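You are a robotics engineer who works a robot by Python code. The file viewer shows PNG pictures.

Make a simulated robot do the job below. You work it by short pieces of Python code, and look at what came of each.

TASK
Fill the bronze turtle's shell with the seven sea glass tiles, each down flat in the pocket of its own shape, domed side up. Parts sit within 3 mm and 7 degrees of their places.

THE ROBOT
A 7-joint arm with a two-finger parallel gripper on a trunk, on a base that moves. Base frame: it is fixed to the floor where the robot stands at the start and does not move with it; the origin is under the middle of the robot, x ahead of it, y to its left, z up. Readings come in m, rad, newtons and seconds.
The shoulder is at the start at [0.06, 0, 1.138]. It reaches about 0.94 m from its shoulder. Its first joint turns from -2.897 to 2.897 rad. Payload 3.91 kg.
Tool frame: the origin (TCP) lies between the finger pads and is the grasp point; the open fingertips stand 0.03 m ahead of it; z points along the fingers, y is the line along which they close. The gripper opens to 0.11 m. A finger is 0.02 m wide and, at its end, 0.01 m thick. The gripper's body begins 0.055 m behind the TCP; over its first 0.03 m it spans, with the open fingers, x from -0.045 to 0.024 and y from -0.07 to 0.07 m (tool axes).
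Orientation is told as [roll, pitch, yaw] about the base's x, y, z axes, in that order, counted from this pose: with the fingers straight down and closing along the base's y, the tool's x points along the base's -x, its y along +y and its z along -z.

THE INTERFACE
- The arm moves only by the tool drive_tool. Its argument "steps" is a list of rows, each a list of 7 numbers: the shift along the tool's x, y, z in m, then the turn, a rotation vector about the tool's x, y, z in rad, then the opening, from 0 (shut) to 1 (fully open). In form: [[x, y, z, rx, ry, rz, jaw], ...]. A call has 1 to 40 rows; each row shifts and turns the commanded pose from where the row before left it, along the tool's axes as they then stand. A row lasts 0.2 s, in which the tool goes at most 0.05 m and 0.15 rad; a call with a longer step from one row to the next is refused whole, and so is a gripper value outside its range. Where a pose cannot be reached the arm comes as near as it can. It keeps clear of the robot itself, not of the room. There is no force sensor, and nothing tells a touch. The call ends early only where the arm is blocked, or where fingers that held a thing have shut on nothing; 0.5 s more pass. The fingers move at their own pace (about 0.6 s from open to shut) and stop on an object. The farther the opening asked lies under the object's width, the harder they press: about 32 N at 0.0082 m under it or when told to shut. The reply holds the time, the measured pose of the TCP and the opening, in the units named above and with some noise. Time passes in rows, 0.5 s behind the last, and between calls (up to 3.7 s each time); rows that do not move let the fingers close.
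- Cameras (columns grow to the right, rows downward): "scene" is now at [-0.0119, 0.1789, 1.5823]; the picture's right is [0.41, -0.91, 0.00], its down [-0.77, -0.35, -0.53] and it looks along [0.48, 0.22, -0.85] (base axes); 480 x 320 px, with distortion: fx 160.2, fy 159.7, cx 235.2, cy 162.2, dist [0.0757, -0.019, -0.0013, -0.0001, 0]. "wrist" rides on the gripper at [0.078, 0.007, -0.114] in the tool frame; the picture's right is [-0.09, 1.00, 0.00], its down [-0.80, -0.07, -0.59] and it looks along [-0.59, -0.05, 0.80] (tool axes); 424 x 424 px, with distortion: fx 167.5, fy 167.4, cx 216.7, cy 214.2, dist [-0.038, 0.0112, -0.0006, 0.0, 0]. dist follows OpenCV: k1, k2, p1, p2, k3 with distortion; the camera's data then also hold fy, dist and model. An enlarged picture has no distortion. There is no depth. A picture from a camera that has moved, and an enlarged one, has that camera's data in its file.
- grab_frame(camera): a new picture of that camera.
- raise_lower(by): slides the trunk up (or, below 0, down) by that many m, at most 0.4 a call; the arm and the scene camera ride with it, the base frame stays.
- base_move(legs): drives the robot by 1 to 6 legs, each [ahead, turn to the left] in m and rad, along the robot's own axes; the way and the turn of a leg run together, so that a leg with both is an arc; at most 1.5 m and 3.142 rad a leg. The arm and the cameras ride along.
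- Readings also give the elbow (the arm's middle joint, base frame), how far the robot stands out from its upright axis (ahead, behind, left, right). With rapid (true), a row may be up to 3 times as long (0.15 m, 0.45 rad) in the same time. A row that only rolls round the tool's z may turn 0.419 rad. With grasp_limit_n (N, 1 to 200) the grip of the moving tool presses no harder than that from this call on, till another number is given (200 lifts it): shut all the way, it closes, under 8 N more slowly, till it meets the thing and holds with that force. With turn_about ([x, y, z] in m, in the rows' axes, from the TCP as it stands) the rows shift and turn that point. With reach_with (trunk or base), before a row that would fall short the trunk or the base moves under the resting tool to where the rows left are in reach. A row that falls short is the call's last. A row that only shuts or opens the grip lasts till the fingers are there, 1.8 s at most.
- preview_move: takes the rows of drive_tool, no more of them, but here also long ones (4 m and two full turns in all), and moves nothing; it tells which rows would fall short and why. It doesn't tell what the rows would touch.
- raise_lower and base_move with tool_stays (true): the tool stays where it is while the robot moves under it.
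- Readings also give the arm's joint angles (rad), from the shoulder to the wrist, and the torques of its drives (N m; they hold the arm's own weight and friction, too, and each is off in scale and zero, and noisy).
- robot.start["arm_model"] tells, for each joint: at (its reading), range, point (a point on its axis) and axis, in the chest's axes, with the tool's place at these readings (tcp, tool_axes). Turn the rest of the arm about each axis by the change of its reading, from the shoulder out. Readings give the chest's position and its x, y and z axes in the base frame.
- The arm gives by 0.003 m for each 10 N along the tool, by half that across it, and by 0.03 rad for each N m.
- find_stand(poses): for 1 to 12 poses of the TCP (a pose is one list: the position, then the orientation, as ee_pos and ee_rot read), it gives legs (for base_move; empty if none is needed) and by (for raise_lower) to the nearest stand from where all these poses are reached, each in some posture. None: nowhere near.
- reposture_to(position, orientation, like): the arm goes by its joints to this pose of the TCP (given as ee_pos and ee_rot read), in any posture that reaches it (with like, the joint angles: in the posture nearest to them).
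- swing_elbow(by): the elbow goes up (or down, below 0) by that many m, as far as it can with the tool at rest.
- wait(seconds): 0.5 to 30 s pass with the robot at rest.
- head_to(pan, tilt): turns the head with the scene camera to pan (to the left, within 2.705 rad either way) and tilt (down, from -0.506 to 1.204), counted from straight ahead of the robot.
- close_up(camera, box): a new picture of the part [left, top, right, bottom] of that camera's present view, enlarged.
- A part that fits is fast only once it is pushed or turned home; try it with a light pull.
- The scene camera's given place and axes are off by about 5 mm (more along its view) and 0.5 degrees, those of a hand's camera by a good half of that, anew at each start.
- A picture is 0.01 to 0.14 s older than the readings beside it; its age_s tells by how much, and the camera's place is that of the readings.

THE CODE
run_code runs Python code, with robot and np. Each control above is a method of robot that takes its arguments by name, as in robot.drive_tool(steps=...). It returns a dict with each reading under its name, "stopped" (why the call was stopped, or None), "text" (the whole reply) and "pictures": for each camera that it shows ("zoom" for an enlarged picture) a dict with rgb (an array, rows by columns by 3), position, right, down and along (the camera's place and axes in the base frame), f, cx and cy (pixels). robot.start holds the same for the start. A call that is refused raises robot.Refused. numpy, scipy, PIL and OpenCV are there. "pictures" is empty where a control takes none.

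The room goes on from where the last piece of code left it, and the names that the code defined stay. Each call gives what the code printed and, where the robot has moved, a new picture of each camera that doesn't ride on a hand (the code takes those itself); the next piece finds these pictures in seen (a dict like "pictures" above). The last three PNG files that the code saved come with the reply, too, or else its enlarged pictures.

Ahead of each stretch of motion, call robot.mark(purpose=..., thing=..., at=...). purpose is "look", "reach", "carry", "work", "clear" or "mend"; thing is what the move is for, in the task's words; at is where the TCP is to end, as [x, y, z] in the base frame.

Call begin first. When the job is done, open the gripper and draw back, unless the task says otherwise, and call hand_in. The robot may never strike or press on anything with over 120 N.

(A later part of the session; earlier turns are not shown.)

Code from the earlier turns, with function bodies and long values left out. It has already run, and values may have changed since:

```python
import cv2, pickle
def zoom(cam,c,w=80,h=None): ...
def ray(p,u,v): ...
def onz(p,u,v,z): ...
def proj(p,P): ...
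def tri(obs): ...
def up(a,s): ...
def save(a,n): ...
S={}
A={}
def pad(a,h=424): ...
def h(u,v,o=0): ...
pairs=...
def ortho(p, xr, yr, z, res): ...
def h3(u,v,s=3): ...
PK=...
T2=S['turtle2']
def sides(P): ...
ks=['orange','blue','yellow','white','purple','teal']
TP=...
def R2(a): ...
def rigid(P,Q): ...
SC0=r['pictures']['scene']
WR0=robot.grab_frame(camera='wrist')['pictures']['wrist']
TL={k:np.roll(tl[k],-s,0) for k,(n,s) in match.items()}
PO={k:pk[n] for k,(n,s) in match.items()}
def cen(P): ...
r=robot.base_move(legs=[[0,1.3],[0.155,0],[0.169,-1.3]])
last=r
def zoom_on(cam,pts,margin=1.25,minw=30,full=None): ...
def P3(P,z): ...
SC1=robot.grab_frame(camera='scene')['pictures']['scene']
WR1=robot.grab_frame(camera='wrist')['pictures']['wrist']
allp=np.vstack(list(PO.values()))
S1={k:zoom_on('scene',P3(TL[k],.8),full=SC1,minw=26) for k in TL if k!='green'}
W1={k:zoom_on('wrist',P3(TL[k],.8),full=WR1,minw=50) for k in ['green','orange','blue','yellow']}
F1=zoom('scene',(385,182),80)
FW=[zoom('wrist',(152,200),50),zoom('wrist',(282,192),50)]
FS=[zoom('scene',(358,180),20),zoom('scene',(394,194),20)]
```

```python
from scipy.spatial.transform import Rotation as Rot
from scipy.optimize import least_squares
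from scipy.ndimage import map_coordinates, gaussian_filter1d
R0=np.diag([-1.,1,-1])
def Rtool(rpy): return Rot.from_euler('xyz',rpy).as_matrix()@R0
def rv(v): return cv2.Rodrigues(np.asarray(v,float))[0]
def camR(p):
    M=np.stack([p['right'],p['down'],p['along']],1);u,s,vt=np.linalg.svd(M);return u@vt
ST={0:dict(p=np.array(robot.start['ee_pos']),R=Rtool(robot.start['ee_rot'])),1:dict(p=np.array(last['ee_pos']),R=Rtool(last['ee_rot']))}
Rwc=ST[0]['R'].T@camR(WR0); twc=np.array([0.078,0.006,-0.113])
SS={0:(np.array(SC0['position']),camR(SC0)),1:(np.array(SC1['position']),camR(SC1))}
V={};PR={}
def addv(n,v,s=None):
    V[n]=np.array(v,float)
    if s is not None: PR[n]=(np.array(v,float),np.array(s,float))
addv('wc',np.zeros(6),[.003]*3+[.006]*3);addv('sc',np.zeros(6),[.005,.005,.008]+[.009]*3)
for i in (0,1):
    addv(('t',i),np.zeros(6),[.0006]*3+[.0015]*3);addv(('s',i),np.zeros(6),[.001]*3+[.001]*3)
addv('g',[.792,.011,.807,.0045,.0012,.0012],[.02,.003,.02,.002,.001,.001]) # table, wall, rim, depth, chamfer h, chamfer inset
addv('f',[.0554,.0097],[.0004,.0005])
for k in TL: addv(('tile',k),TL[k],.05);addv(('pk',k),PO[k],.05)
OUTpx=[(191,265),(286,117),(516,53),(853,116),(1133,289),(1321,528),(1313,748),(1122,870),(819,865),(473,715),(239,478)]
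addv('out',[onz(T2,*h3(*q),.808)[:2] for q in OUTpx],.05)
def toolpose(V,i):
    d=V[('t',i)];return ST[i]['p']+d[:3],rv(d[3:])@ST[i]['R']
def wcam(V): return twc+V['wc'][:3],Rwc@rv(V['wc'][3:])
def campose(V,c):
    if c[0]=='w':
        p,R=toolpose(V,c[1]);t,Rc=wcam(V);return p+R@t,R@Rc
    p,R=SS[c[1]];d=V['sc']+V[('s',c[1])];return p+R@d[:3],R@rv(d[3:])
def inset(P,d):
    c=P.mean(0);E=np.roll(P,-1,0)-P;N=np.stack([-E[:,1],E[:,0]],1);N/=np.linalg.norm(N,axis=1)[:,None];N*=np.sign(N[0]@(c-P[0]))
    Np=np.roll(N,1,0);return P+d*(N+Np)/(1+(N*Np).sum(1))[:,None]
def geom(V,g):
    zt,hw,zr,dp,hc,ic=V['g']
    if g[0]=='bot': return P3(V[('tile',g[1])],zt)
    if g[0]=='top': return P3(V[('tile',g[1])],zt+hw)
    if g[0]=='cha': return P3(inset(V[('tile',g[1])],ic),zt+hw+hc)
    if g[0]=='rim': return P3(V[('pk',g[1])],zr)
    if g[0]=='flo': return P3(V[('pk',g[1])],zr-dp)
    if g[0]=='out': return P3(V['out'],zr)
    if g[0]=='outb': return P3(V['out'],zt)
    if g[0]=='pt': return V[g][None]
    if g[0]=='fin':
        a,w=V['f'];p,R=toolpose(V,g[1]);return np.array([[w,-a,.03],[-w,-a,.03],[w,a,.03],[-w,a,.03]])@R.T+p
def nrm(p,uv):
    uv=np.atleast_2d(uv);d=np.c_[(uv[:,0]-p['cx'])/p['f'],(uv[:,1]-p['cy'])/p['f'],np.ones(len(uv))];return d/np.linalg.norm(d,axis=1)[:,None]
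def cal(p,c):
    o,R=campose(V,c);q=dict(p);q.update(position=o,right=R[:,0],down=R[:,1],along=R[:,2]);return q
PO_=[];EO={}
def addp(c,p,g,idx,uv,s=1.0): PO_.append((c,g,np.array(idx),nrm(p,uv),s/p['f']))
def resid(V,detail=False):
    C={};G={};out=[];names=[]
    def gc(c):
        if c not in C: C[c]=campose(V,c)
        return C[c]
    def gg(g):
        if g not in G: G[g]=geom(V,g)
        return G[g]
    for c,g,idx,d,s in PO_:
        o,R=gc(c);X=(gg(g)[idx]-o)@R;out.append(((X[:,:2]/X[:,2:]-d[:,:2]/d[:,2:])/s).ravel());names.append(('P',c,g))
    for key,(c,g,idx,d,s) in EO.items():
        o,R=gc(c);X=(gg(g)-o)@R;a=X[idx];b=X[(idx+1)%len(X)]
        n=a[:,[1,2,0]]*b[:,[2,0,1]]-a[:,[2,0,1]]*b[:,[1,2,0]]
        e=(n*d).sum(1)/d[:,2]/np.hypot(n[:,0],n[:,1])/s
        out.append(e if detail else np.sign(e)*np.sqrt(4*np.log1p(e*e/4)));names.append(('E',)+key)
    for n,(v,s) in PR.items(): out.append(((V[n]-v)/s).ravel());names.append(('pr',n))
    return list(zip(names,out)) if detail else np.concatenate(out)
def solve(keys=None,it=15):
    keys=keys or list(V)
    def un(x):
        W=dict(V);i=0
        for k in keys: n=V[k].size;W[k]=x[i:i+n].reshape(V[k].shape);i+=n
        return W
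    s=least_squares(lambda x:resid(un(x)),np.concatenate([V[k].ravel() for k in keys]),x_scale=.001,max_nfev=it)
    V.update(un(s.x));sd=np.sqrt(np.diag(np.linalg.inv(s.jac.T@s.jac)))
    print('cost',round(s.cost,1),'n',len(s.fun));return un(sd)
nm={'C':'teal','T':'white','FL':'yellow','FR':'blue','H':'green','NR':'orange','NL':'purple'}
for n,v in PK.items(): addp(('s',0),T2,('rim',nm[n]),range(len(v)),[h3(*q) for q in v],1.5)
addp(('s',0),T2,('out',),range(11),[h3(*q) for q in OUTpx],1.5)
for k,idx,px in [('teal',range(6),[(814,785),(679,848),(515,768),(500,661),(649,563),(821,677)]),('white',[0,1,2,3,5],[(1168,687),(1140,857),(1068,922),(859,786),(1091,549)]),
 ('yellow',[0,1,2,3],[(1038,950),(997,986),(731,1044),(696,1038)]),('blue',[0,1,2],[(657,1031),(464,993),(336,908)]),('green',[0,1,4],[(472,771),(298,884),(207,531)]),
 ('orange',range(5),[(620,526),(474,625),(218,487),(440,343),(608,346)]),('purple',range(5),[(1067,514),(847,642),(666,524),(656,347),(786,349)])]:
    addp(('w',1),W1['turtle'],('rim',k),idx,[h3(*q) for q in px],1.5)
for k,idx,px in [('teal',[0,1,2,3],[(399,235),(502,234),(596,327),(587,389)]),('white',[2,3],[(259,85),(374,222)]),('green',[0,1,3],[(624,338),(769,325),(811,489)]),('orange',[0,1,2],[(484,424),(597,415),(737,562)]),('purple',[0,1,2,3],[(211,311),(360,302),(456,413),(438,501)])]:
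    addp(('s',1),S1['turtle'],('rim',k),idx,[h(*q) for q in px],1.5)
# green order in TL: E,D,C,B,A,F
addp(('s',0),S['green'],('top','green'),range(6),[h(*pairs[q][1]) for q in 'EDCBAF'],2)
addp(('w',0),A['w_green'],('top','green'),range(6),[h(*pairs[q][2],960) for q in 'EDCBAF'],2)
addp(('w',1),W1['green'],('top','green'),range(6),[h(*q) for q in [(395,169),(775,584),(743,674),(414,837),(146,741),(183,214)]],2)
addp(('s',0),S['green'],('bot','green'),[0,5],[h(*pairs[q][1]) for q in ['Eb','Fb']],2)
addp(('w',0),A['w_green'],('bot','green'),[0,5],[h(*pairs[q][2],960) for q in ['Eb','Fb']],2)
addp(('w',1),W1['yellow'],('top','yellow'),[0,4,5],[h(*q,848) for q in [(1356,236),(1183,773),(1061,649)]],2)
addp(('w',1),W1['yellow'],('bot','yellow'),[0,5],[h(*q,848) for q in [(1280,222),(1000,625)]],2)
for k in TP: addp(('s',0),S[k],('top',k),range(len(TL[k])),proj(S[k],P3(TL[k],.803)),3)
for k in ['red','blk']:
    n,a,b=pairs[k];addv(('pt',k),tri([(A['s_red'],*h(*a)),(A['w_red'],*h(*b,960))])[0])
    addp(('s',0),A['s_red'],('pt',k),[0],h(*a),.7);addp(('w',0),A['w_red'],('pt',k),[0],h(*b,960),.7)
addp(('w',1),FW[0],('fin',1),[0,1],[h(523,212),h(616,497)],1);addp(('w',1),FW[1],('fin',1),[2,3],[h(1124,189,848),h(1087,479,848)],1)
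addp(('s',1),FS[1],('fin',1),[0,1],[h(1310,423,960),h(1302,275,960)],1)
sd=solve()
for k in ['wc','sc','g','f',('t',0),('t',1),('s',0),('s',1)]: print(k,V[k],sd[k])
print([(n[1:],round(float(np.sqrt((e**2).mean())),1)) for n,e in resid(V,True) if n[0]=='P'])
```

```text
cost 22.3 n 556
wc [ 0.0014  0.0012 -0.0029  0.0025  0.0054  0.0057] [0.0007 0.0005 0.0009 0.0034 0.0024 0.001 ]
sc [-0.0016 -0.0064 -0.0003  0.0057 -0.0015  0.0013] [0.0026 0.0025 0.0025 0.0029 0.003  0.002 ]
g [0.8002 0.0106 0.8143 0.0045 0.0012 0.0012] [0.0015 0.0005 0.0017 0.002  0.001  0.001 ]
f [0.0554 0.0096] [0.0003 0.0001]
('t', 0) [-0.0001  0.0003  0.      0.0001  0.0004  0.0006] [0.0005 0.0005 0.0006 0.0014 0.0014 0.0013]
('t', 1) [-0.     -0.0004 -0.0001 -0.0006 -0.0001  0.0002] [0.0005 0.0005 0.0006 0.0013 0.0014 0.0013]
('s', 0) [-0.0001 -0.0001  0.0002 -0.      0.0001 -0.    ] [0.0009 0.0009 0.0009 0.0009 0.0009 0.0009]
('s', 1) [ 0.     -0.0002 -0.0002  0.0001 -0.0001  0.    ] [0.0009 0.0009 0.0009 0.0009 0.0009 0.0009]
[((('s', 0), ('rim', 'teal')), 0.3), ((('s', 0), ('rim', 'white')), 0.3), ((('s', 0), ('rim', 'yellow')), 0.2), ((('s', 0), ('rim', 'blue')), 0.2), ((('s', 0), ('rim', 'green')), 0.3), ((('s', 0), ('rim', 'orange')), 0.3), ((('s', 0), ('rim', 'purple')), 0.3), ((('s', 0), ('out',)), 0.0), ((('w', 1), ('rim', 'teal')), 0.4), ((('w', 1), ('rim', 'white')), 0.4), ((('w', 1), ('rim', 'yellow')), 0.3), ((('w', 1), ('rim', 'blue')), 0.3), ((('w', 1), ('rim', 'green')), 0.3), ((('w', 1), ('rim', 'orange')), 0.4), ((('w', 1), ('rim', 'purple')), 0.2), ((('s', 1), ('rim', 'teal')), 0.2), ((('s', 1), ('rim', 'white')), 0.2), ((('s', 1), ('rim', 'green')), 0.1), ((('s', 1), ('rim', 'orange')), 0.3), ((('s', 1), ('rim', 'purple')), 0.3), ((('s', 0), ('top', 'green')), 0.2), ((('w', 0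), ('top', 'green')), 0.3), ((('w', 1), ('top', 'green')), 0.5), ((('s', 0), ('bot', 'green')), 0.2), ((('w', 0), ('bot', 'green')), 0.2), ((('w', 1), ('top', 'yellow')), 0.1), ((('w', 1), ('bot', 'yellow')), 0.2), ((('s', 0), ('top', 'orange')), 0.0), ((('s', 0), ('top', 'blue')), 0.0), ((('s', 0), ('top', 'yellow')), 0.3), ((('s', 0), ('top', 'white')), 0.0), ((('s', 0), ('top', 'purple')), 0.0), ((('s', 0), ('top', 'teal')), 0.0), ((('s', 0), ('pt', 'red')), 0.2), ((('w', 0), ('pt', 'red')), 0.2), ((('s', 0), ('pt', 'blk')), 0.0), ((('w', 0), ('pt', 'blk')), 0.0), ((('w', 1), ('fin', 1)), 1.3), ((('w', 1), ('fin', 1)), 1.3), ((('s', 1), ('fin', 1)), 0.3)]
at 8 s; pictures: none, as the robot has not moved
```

```python
def outn(P):
    P=P[:,:2];E=np.roll(P,-1,0)-P;N=np.stack([-E[:,1],E[:,0]],1);N/=np.linalg.norm(N,axis=1)[:,None];return -N*np.sign(N[0]@(P.mean(0)-P[0]))
def facing(P,o):
    # tan of view angle, outward positive
    return (outn(P)*(o[:2]-P[:,:2])).sum(1)/(o[2]-P[:,2])
def meas(q,X,idxs,win,mask=None,thr=2.0,seg=30,trim=5):
    img=q['rgb'].astype(np.float32);H,W=img.shape[:2];uv=proj(q,X);I=[];U=[]
    for i in idxs:
        a,b=uv[i],uv[(i+1)%len(uv)];L=np.linalg.norm(b-a)
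        if L<2*trim+6 or L>4000: continue
        t=(b-a)/L;n=np.array([-t[1],t[0]]);m=max(1,int(round((L-2*trim)/seg)));ed=np.linspace(trim,L-trim,m+1)
        off=np.arange(-win-3,win+3.01,.25)
        for j in range(m):
            s=np.arange(ed[j],ed[j+1],1.);pts=a+s[:,None,None]*t+off[None,:,None]*n
            if pts.min()<1 or pts[...,0].max()>W-2 or pts[...,1].max()>H-2: continue
            if mask is not None and mask[pts[...,1].astype(int),pts[...,0].astype(int)].any(): continue
            pr=cv2.remap(img,pts[...,0].astype(np.float32),pts[...,1].astype(np.float32),cv2.INTER_LINEAR).mean(0)
            g=np.linalg.norm(gaussian_filter1d(pr,2.5,axis=0,order=1),axis=1)*4
            pk_=[k for k in range(12,len(g)-12) if g[k]>g[k-1] and g[k]>=g[k+1] and g[k]>thr]
            if not pk_: continue
            k=max(pk_,key=lambda k:g[k]*np.exp(-.5*(off[k]/(.7*win))**2))
            o=off[k]+.25*.5*(g[k-1]-g[k+1])/(g[k-1]-2*g[k]+g[k+1])
            I.append(i);U.append(a+s.mean()*t+o*n)
    return np.array(I,int),np.array(U).reshape(-1,2)
def hullmask(q,sets,dil=3):
    m=np.zeros(q['rgb'].shape[:2],np.uint8)
    for X in sets:
        uv=np.clip(proj(q,X),-2e4,2e4);cv2.fillConvexPoly(m,cv2.convexHull(uv.astype(np.int32)),1)
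    return cv2.dilate(m,np.ones((2*dil+1,)*2,np.uint8))>0
def box(x,y,z): return np.array([[a,b,c] for a in x for b in y for c in z])
def handsets(p,R,op):
    L=[]
    for s in (1,-1):
        L+=[box([-.0102,.0102],[s*op/2,s*(op/2+.011)],[-.055,.03]),box([-.011,.011],[s*op/2,s*(op/2+.02)],[-.055,.002])]
    L.append(box([-.045,.024],[-.07,.07],[-.085,-.055]))
    return [X@R.T+p for X in L]
ST[0]['op']=ST[1]['op']=.11
IM={}
def tile_edges(k,q):
    f=facing(geom(V,('top',k)),q['position']);ix=np.arange(len(f))
    return [(('bot',k),ix[f>.15]),(('top',k),ix[(f>.15)|((f<-.02)&(f>-.6))]),(('cha',k),ix[(f<-1.0)|((f>-.3)&(q['f']/np.linalg.norm(q['position']-geom(V,('top',k))[0])>3300))])]
def turtle_edges(q,empty):
    E=[]
    for k in empty:
        f=facing(geom(V,('rim',k)),q['position']);ix=np.arange(len(f));E.append((('rim',k),ix[f<-.12]));E.append((('flo',k),ix[f<-.3]))
    f=facing(geom(V,('out',)),q['position']);ix=np.arange(len(f));E.append((('out',),ix[(f>.1)|(f<-.01)]))
    return E
def addimg(name,c,p,obj,st,empty=None,win=3,occ=()):
    IM[name]=(c,p,obj,st,empty,occ);q=cal(p,c)
    mask=hullmask(q,handsets(*toolpose(V,st),ST[st]['op'])+list(occ))
    E=turtle_edges(q,empty if empty is not None else list(TL)) if obj=='turtle' else tile_edges(obj,q)
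    for g,ix in E:
        EO.pop((name,g),None)
        I,U=meas(q,geom(V,g),ix,win,mask)
        if len(I): EO[(name,g)]=(c,g,I,nrm(p,U),.6/p['f'])
def show(name,s=2):
    c,p,obj,st,empty,occ=IM[name];q=cal(p,c);im=up(p['rgb'],s).copy()
    f=lambda u:tuple(((np.array(u)+.5)*s*16-8).astype(int).tolist())
    for (n,g),(c,g,I,d,_) in EO.items():
        if n!=name: continue
        uv=proj(q,geom(V,g))
        for i in set(I): cv2.line(im,f(uv[i]),f(uv[(i+1)%len(uv)]),(255,0,255),1,cv2.LINE_AA,4)
        for x in d: cv2.circle(im,f(x[:2]/x[2]*p['f']+[p['cx'],p['cy']]),28,(0,255,255),-1,cv2.LINE_AA,4)
    return im
for k in TL:
    addimg('s0'+k,('s',0),S[k],k,0,win=4)
addimg('s0t',('s',0),T2,'turtle',0);addimg('s1t',('s',1),S1['turtle'],'turtle',1);addimg('w1t',('w',1),W1['turtle'],'turtle',1)
addimg('w0green',('w',0),A['w_green'],'green',0,win=2)
for k in ['green','yellow']: addimg('w1'+k,('w',1),W1[k],k,1,win=2)
import time;t0=time.time();sd=solve();print(time.time()-t0)
for k in TL:
    if k!='green': addimg('s1'+k,('s',1),S1[k],k,1,win=4)
sd=solve()
def redo(names=None,win=2):
    for n in (names or list(IM)):
        c,p,obj,st,empty,occ=IM[n];addimg(n,c,p,obj,st,empty,win,occ)
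redo();sd=solve()
for k in ['wc','sc','g','f']: print(k,V[k],sd[k])
save(np.vstack([np.hstack([show('s1'+k)[100:540,200:760] for k in kk]) for kk in (ks[:3],ks[3:])]),'a.png');save(np.hstack([show('w1t'),show('w1green')]),'b.png')
def fitpocket(T,Q):
    # rigid move of tile T into pocket Q, evening out the gaps
    N=outn(Q);a,t,_=rigid(T,Q);c=T.mean(0)
    def gaps(x):
        X=(T-c)@R2(x[0]).T+x[1:3];return np.r_[((Q-X)*N).sum(1),((Q-np.roll(X,-1,0))*N).sum(1)]
    w=np.tile(np.minimum(1,sides(Q)/25),2)
    s=least_squares(lambda x:w*(gaps(x)-x[3])*1000,[a,*Q.mean(0),.001]);return s.x,gaps(s.x)*1000
for k in TL:
    x,g=fitpocket(V[('tile',k)],V[('pk',k)]);print(k,round(np.degrees(x[0]),1),round(x[3]*1000,2),g.round(1))
```

```text
cost 97.2 n 1031
9.300987243652344
cost 135.6 n 1150
cost 94.8 n 1141
wc [ 0.0017  0.0012 -0.0039  0.0034  0.0054  0.0053] [0.0005 0.0003 0.0007 0.0018 0.0015 0.0009]
sc [-0.003  -0.0074 -0.0002  0.0041  0.0001  0.0014] [0.0017 0.0013 0.0018 0.0013 0.0015 0.0015]
g [0.8009 0.0108 0.8152 0.004  0.0018 0.0012] [0.0011 0.0001 0.0011 0.0001 0.0001 0.    ]
f [0.0558 0.0097] [0.0003 0.0001]
orange -80.6 1.0 [1.8 0.8 0.7 1.2 0.5 1.8 0.2 1.8 0.8 0.3]
blue -34.9 0.58 [0.5 0.4 0.3 1.  0.7 0.6 0.8 0.8 0.2 0.5]
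white 98.6 0.71 [0.8 0.1 0.8 0.9 0.2 1.  0.9 0.9 0.6 0.9 0.8 0.7]
purple 131.5 0.5 [ 0.2 -0.   0.3  0.4  1.   1.1  0.6  0.9  0.9 -0.3]
teal 47.1 0.93 [0.8 0.8 1.2 0.7 1.4 0.4 1.2 0.9 1.1 0.7 0.8 1.1]
green -98.8 0.64 [0.6 0.6 0.6 1.  0.6 0.6 0.7 0.7 0.6 0.5 0.6 0.8]
yellow -119.6 0.86 [0.5 0.5 1.3 1.9 0.2 1.1 0.7 1.1 0.5 0.5 0.7 1.1]
at 8 s; pictures: a.png, b.png
```

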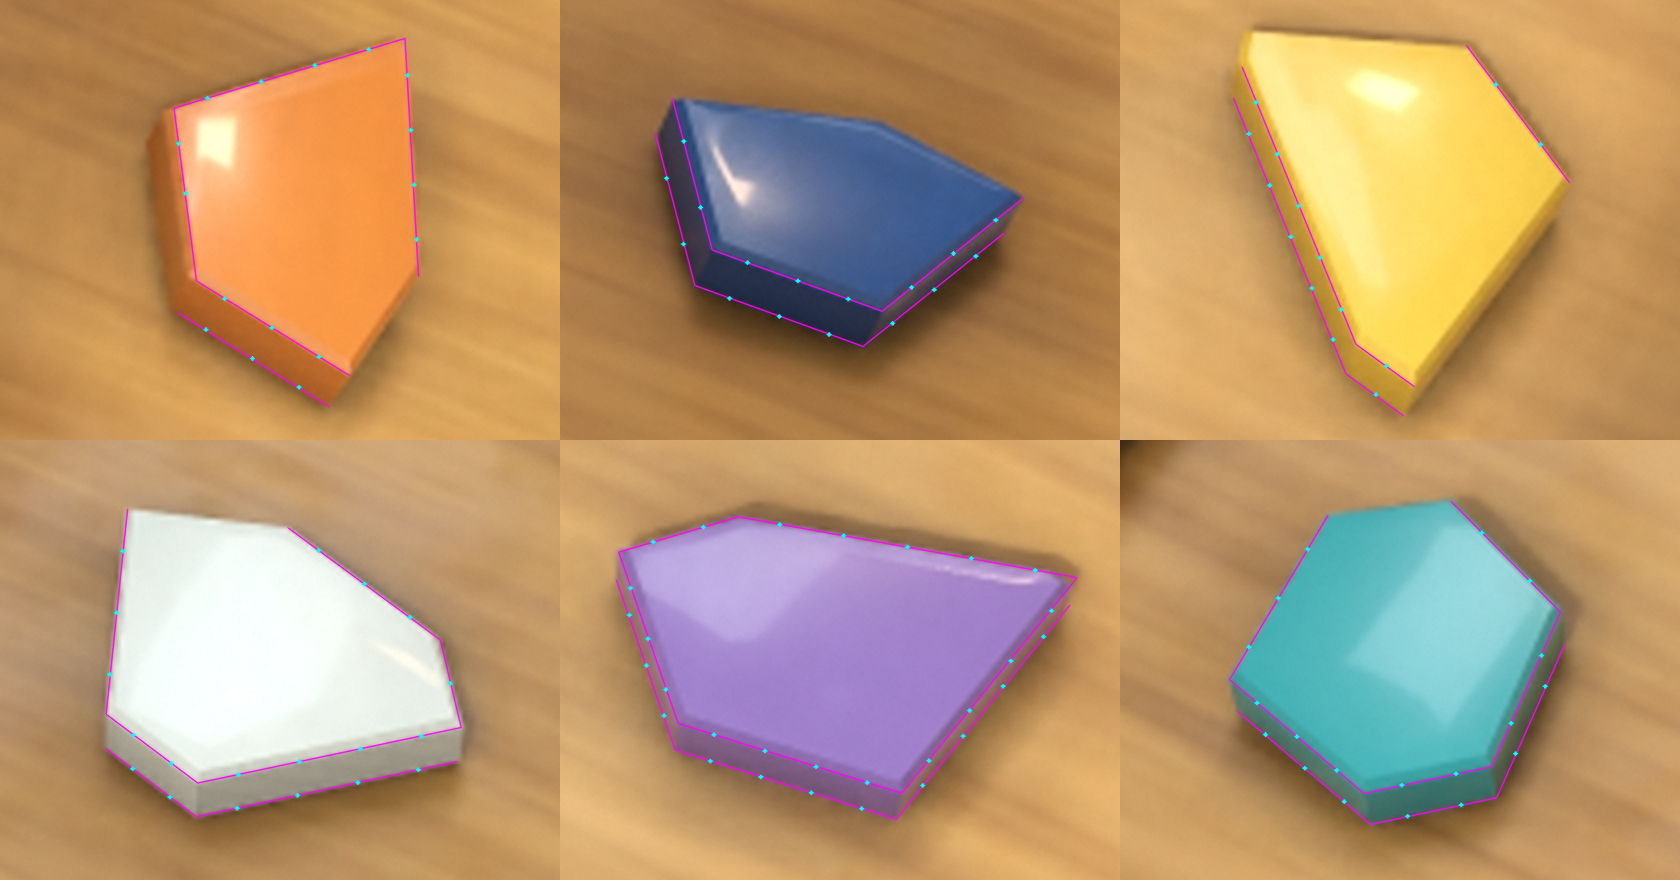

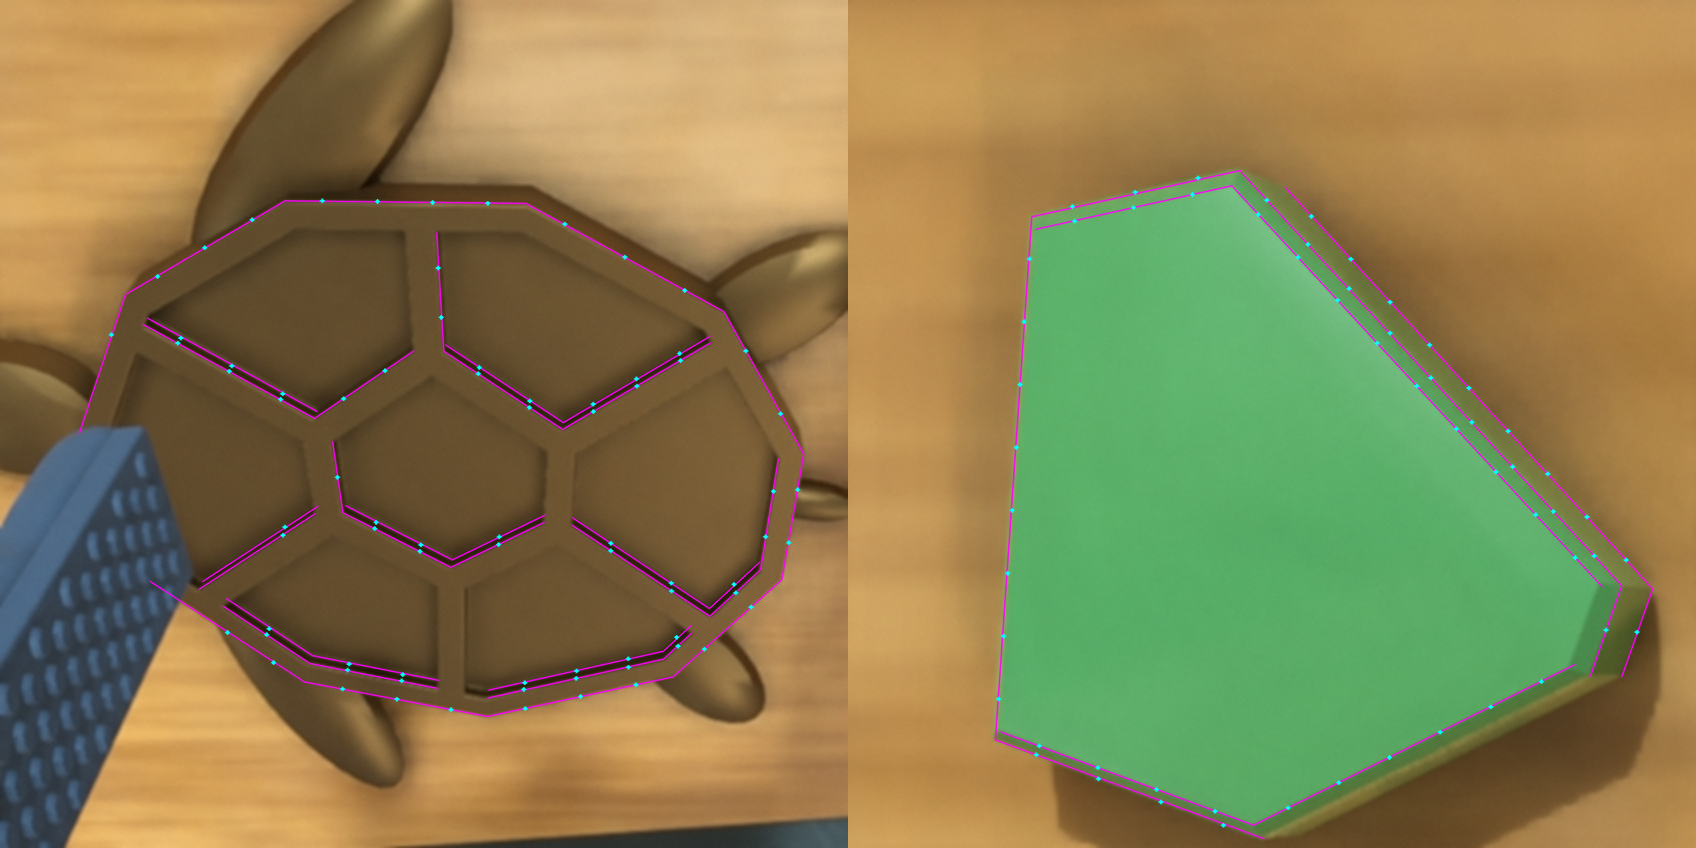

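```python
from scipy.spatial.transform import Slerp
def Ry(psi): return Rtool([0,0,psi])
def yaw(R): return Rot.from_matrix(R@R0).as_euler('xyz')[2]
def smooth(way,rad):
    way=[np.array(w,float) for w in way];pts=[way[0]]
    for a,b,c in zip(way,way[1:],way[2:]):
        ra=min(rad,np.linalg.norm(a-b)*(.75 if a is way[0] else .5));rc=min(rad,np.linalg.norm(c-b)*(.75 if c is way[-1] else .5))
        p=b+(a-b)/np.linalg.norm(a-b)*ra;q=b+(c-b)/np.linalg.norm(c-b)*rc
        pts+=[(1-t)**2*p+2*t*(1-t)*b+t*t*q for t in np.linspace(0,1,15)]
    pts=np.array(pts+[way[-1]]);s=np.r_[0,np.cumsum(np.linalg.norm(np.diff(pts,axis=0),axis=1))];return pts,s
def plan(p0,Ra,way,Rb,j0,j1,rad=.06,turn=(0,1),jaw=(0,1),vmax=.046,nmin=3):
    pts,s=smooth([p0]+list(way),rad);w=Rot.from_matrix(Rb@Ra.T).as_rotvec()
    def ramp(t,a=.3):
        t=np.clip(t,0,1);return np.where(t<a,t*t/(2*a),np.where(t>1-a,1-a-(1-t)**2/(2*a),t-a/2))/(1-a)
    for n in range(nmin,41):
        t=np.arange(n+1)/n;u=ramp(t)*s[-1];P=np.stack([np.interp(u,s,pts[:,i]) for i in range(3)],1)
        k=ramp((t-turn[0])/(turn[1]-turn[0]),.15)
        if np.linalg.norm(np.diff(P,axis=0),axis=1).max()<=vmax and np.diff(k).max()*np.linalg.norm(w)<=.147: break
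    Rs=[rv(w*x)@Ra for x in k];J=j0+(j1-j0)*np.clip((t-jaw[0])/(jaw[1]-jaw[0]),0,1)
    return [[*map(float,Rs[i].T@(P[i+1]-P[i])),*map(float,Rot.from_matrix(Rs[i].T@Rs[i+1]).as_rotvec()),float(J[i+1])] for i in range(n)]
cur=1
def drive(rows,check=True,**kw):
    global last,cur
    if check:
        pv=robot.preview_move(steps=rows)['text']
        if 'every row is in reach' not in pv: raise Exception(pv)
    r=robot.drive_tool(steps=rows,**kw);last=r;cur=max(ST)+1
    ST[cur]=dict(p=np.array(r['ee_pos']),R=Rtool(r['ee_rot']),op=r['opening'],r={k:v for k,v in r.items() if k!='pictures'})
    addv(('t',cur),np.zeros(6),[.0006]*3+[.0015]*3)
    print('st',cur,len(rows),'rows',r['stopped'],{k:r[k] for k in ['time','ee_pos','ee_rot','opening','joint angles','joint torques','chest position']});return r
INNER={'orange':0,'blue':3,'white':3,'purple':1,'green':5,'yellow':4}
def grasp(k,edge,psi0,shift=0.,gap=0.):
    # one pad flat on the edge; returns centre xy, yaw, width
    P=V[('tile',k)];a,b=P[edge],P[(edge+1)%len(P)];u=(b-a)/np.linalg.norm(b-a);n=-outn(P)[edge];m=(a+b)/2+u*shift
    D=np.vstack([np.linspace(p,q,400) for p,q in zip(P,np.roll(P,-1,0))]);w=((D-m)@n)[np.abs((D-m)@u)<=.01].max()
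    psi=np.arctan2(n[1],n[0])-np.pi/2;psi+=np.pi*np.round((np.radians(psi0)-psi)/np.pi)
    print(k,'outline',(np.stack([(P-m)@u,(P-m)@n],1)*1000).round(1).tolist(),'cen',round((cen(P)-m)@u*1000,1),'yaw',round(np.degrees(psi),1),'w',round(w,4))
    return m+n*(w/2+gap),psi,w
xy,psi,w=grasp('green',5,93);print(xy)
tgt=[*xy,.865]
robot.mark(purpose="reach",thing="green sea glass tile",at=[*map(float,xy),.836])
drive(plan(*toolpose(V,cur),[[*xy,.93],tgt],Ry(psi),1,(w+.016)/.11));print(psi)
```

```text
green outline [[11.0, -0.0], [35.8, 36.7], [29.4, 43.6], [-12.0, 51.7], [-36.8, 38.8], [-11.0, -0.0]] cen -0.3 yaw 93.3 w 0.0513
[ 0.4781 -0.0635]
st 2 14 rows None {'time': 10.9, 'ee_pos': [0.4771, -0.0646, 0.8644], 'ee_rot': [0.003, -0.004, 1.629], 'opening': 0.0672, 'joint angles': [1.009, 0.712, 0.127, 2.215, -0.363, 0.237, -2.199], 'joint torques': [0.17, -21.54, -0.03, -4.14, 0.03, -0.05, 0.05], 'chest position': [0.1788, 0.2427, 1.138]}
1.6277543793829021
at 11 s; pictures: scene
```

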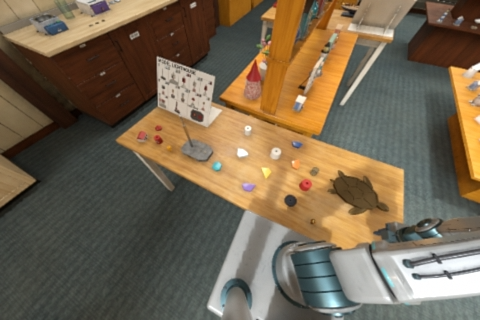

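```python
def wfull(): return cal(robot.grab_frame(camera='wrist')['pictures']['wrist'],('w',cur))
def tilepts(k): return np.vstack([geom(V,('top',k)),geom(V,('bot',k))])
def overlay(q,sets,s=2,col=(255,0,255),im=None):
    im=up(q['rgb'],s).copy() if im is None else im
    for X in sets: cv2.polylines(im,[((np.clip(proj(q,X),-5e3,5e3)+.5)*s*16-8).astype(np.int32)],True,col,1,cv2.LINE_AA,4)
    return im
def rims(): return [geom(V,('rim',k)) for k in TL]+[geom(V,('out',))]
f=wfull();g2=zoom_on('wrist',tilepts('green'),full=f,minw=60);t2=zoom_on('wrist',geom(V,('out',)),1.05,full=f)
s2t=zoom_on('scene',geom(V,('out',)),1.1,full=cal(SC1,('s',1)));print(s2t['position'],s2t['along'])
save(up(f['rgb'],2),'a.png')
save(np.hstack([overlay(cal(g2,('w',2)),[geom(V,(a,'green')) for a in('top','bot')]),overlay(cal(t2,('w',2)),rims())]),'b.png')
save(overlay(cal(s2t,('s',1)),rims()),'c.png')
```

```text
[0.1692 0.4218 1.5823] [ 0.4862  0.2111 -0.848 ]
at 11 s; pictures: a.png, b.png, c.png
```

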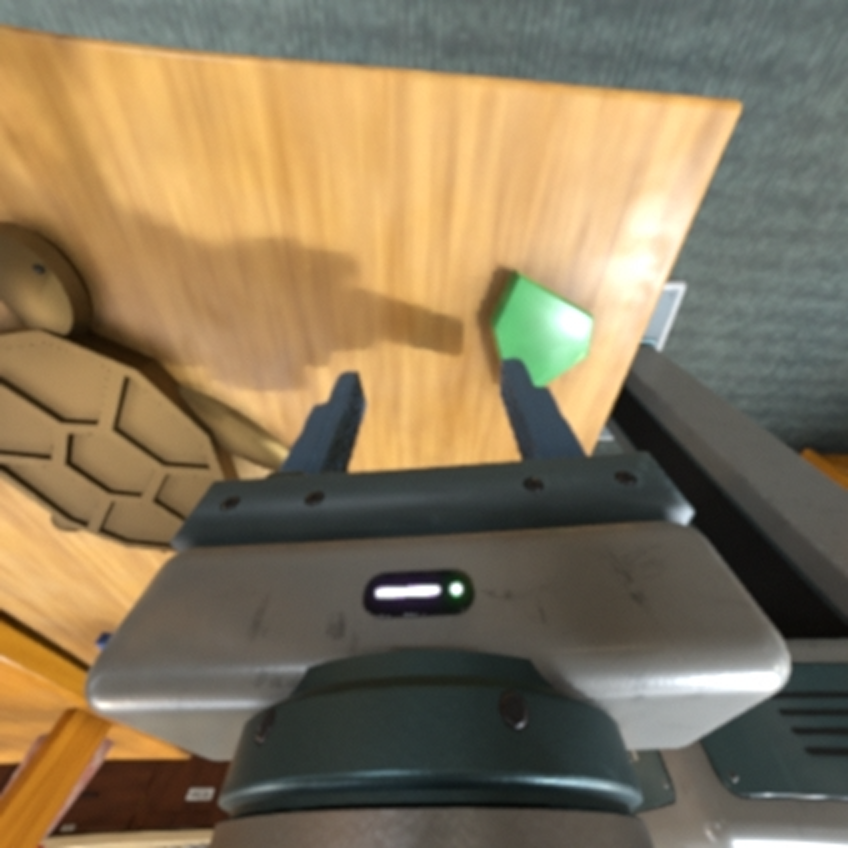

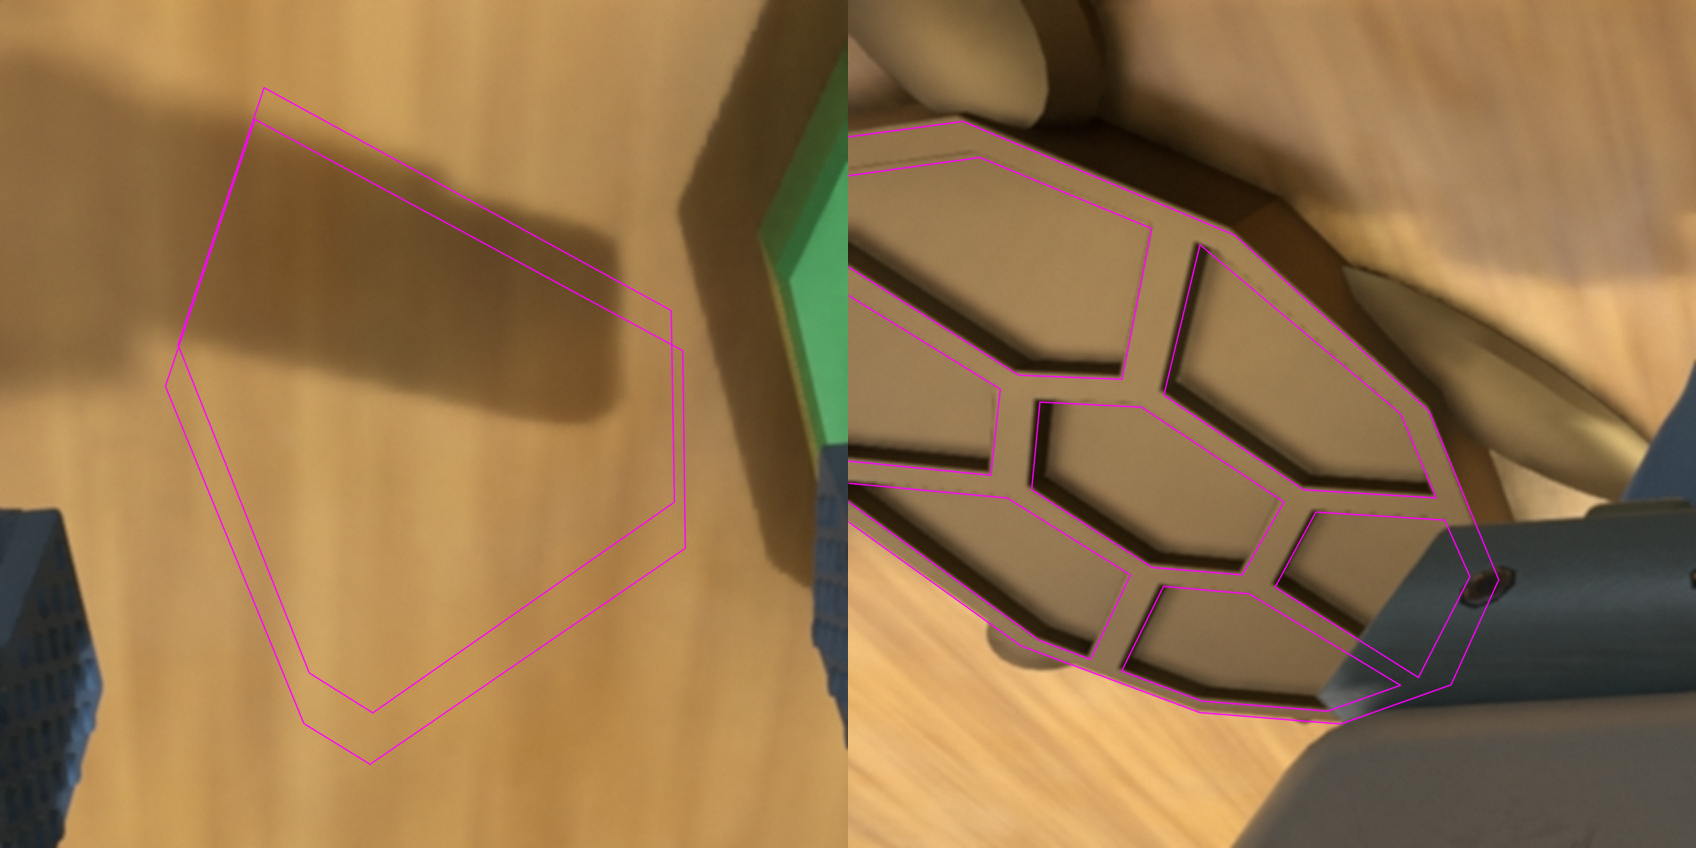

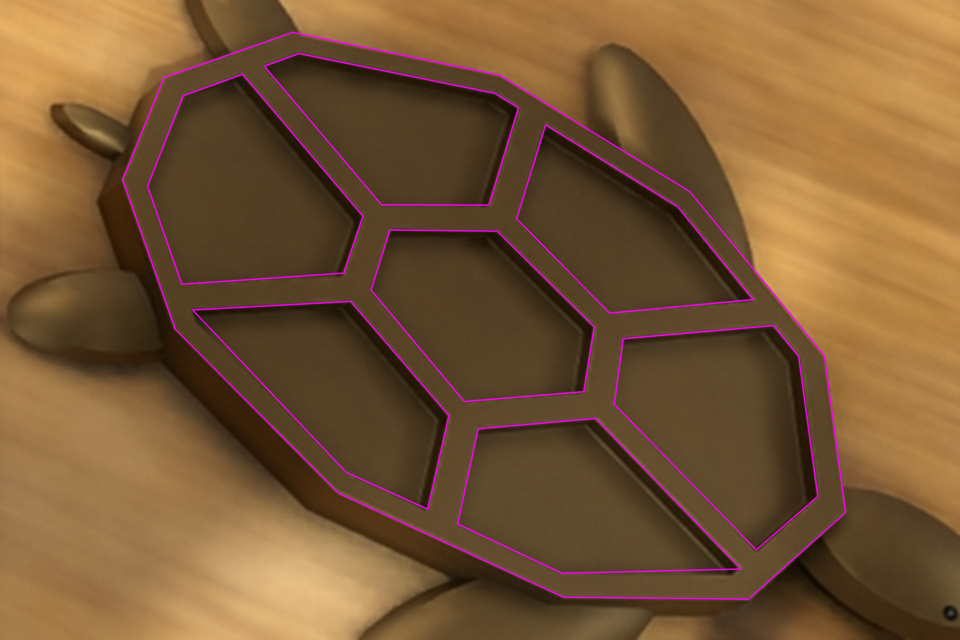

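```python
C0={k:np.r_[cen(V[('tile',k)]),.801] for k in TL}
geom0=geom
def geom(V,g):
    if g[0] in('bot','top','cha') and len(g)==3:
        X=geom0(V,g[:2]);d=V[('pose',)+g[1:]];c=C0[g[1]]
        return (X-c)@(rv([d[3],d[4],0])@rv([0,0,d[5]])).T+c+d[:3]
    return geom0(V,g)
def tk(k): return k if isinstance(k,tuple) else (k,)
def tilepts(k): return np.vstack([geom(V,('top',)+tk(k)),geom(V,('bot',)+tk(k)),geom(V,('cha',)+tk(k))])
def tile_edges(k,q):
    k=tk(k);T=geom(V,('top',)+k);f=facing(T,q['position']);ix=np.arange(len(f));sc=q['f']/np.linalg.norm(q['position']-T[0])
    return [(('bot',)+k,ix[f>.15]),(('top',)+k,ix[(f>.15)|((f<-.02)&(f>-.6))]),(('cha',)+k,ix[(f<-.75)|((f>-.15)&(sc>3300))])]
def tsets(k): return [geom(V,(a,)+tk(k)) for a in('top','bot')]
g2=zoom('wrist',(272,165),72);g2b=zoom('wrist',(272,165),72)
print(np.abs(g2['rgb'].astype(int)-g2b['rgb']).mean())
save(up(g2['rgb'],2),'a.png')
fs=cal(SC1,('s',1))
chk=[overlay(cal(zoom_on('scene',tilepts(k),full=fs,minw=30),('s',1)),tsets(k),1) for k in ks]
save(np.vstack([np.hstack(chk[:3]),np.hstack(chk[3:])]),'b.png')
FW2=[zoom('wrist',(178,198),44),zoom('wrist',(254,192),44)]
save(np.hstack([overlay(cal(p,('w',2)),[np.array([[.0097,s*.0344,.03],[-.0097,s*.0344,.03]])@ST[2]['R'].T+ST[2]['p'] for s in(1,-1)]) for p in FW2]),'c.png')
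```

```text
18.09639032277204
at 11 s; pictures: a.png, b.png, c.png
```

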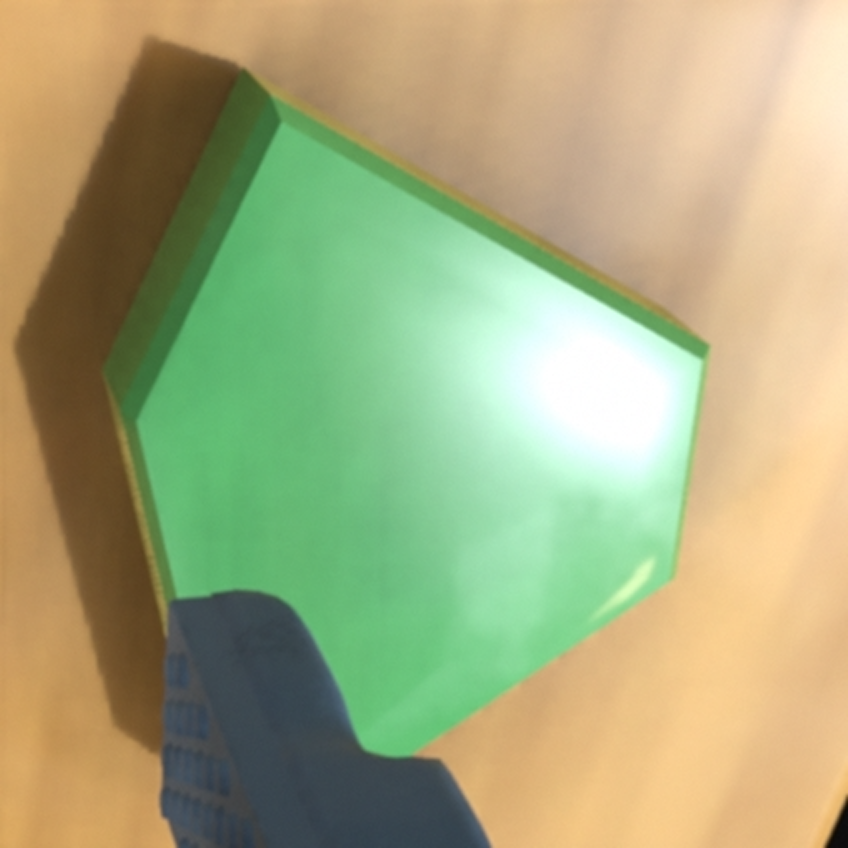

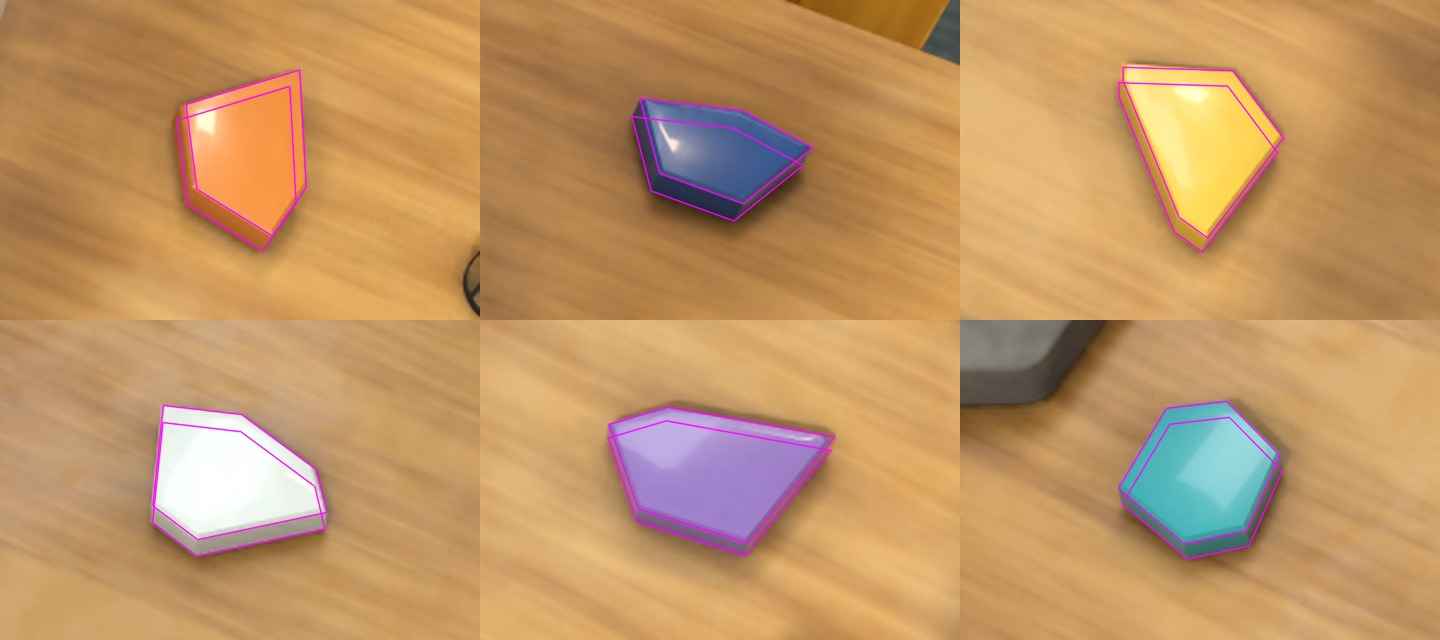

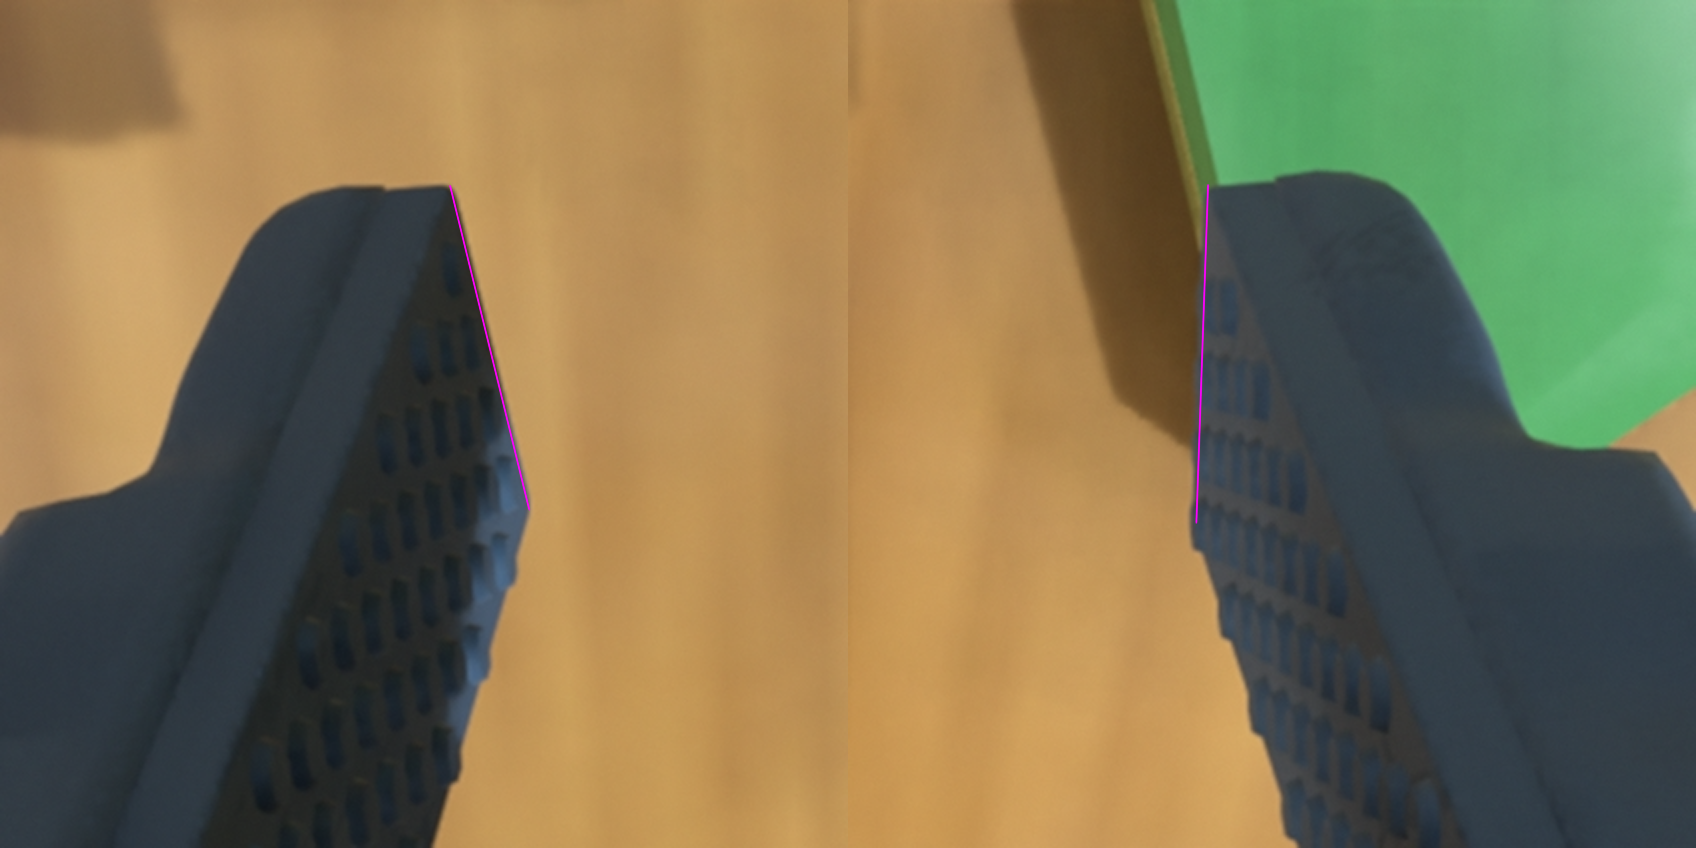

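```python
def scam(i):
    if i not in SS: SS[i]=SS[1];addv(('s',i),V[('s',1)],[.0004]*3+[.0006]*3)
    return ('s',i)
def handsets(p,R,op):
    L=[]
    for s in (1,-1):
        L+=[box([-.0102,.0102],[s*op/2,s*(op/2+.011)],[-.055,.03]),box([-.011,.011],[s*op/2,s*(op/2+.02)],[-.055,.002])]
    L.append(box([-.045,.024],[-.072,.072],[-.085,-.053]))
    return [X@R.T+p for X in L]
q=cal(g2,('w',2));Q=np.array([onz(q,*h(*u),.8117)[:2] for u in [(675,578),(122,415),(272,95),(711,344)]])
a,t,e=rigid(V[('tile','green')][[0,3,4,5]],Q);print(np.degrees(a),e)
c=C0['green'][:2];addv(('pose','green','b'),[*(R2(a)@c+t-c),0,0,0,a],[.02,.02,1e-5,1e-4,1e-4,.3])
G=('green','b')
addimg('w2green',('w',2),g2,G,2,win=3);addimg('w2t',('w',2),t2,'turtle',2,win=3);addimg('s2t',scam(2),s2t,'turtle',2,win=2)
# structure: ribs of even width, rim of even width, even play
def pairs_():
    RB=[];RO=[]
    for k in TL:
        P=V[('pk',k)];N=outn(P)
        for i in range(len(P)):
            m=(P[i]+P[(i+1)%len(P)])/2;found=False
            for k2 in TL:
                if k2==k: continue
                Q=V[('pk',k2)];M=outn(Q)
                for j in range(len(Q)):
                    if N[i]@M[j]<-.98 and np.linalg.norm((Q[j]+Q[(j+1)%len(Q)])/2-m)<.012: RB.append((k,i,k2,j));found=True
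            if not found:
                M=outn(V['out']);RO.append((k,i,int(np.argmin(((V['out']-m)*M).sum(1)))))
    return RB,RO
RB,RO=pairs_()
def widths(V):
    N={k:outn(V[('pk',k)]) for k in TL};M=outn(V['out'])
    e=lambda k,i:V[('pk',k)][[i,(i+1)%len(N[k])]]
    return np.concatenate([(e(k,i)-V[('pk',k2)][j])@N[k2][j] for k,i,k2,j in RB]),np.concatenate([(V['out'][j]-e(k,i))@M[j] for k,i,j in RO]),N
print([ (x*1000).round(1) for x in widths(V)[:2]])
addv('str',[.006,.006,.0007],[.003,.003,.001])
for k in TL: addv(('fit',k),fitpocket(V[('tile',k)],V[('pk',k)])[0][:3])
resid0=resid
def resid(V,detail=False):
    r=resid0(V,detail)
    if detail: return r
    a,b,N=widths(V);o=[r,(a-V['str'][0])/.00015,(b-V['str'][1])/.00015]
    for k in TL:
        T=V[('tile',k)];Q=V[('pk',k)];x=V[('fit',k)];X=(T-T.mean(0))@R2(x[0]).T+x[1:3]
        o+=[(((Q-X)*N[k]).sum(1)-V['str'][2])/.00015,(((Q-np.roll(X,-1,0))*N[k]).sum(1)-V['str'][2])/.00015]
    return np.concatenate(o)
sd=solve();redo(win=2.5);sd=solve()
for k in ['wc','sc','g','f','str',('t',2),('pose',)+G]: print(k,V[k],sd[k])
print([(n[1:],round(float(np.sqrt((e**2).mean())),1)) for n,e in resid(V,True) if np.sqrt((e**2).mean())>1.3])
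g2b=zoom('wrist',(272,165),72)
save(np.hstack([show('w2green'),show('w2t')]),'a.png');save(overlay(cal(g2b,('w',2)),tsets(G)),'b.png')
```

```text
2.7035905101691684 0.00014906624877411784
[array([8.1, 7.9, 8.2, 8.3, 7.9, 7.8, 8.2, 7.9, 7.5, 8.3, 7.8, 8.1, 8. , 7.7, 7.7, 8. , 8.7, 8. , 8. , 8.7, 8.1, 7.1, 7.8, 7.9, 8.1, 8.4, 8.3, 7.5,
       7.7, 8.1, 7.9, 8.1, 7.1, 8.1, 8. , 7.7, 7.9, 8.2, 8.3, 8.2, 8.1, 7.7, 8.1, 7.8, 8.4, 8.1, 7.7, 8. ]), array([8.4, 6.6, 6.9, 7.2, 7.2, 7.5, 6.9, 7. , 6.7, 6.6, 7.1, 6.9, 6.5, 6.7, 7.5, 7.4, 6.9, 9.1, 7.3, 7.2, 7. , 6.8, 6.9, 7.1, 6.8, 6.7, 7.3, 6.8,
       7.1, 7.1])]
cost 151.0 n 1491
cost 142.4 n 1504
wc [ 0.0016  0.0011 -0.0036  0.0032  0.0055  0.0052] [0.0004 0.0002 0.0006 0.0013 0.0012 0.0009]
sc [-0.0019 -0.0071 -0.0004  0.0045 -0.0007  0.0014] [0.0014 0.0012 0.0016 0.001  0.0013 0.0013]
g [0.8005 0.0108 0.8147 0.0041 0.0021 0.0012] [0.0008 0.0001 0.0008 0.0001 0.0001 0.    ]
f [0.0556 0.0097] [0.0002 0.0001]
str [0.008  0.0071 0.0007] [0.0001 0.0001 0.0001]
('t', 2) [ 0.0002  0.0004 -0.0001  0.0004 -0.0003  0.0006] [0.0005 0.0005 0.0005 0.0013 0.0011 0.0013]
('pose', 'green', 'b') [-0.0604 -0.0099  0.     -0.      0.      0.0452] [0.0004 0.0004 0.     0.0001 0.0001 0.0032]
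[((('w', 1), ('fin', 1)), 1.4)]
at 11 s; pictures: a.png, b.png
```

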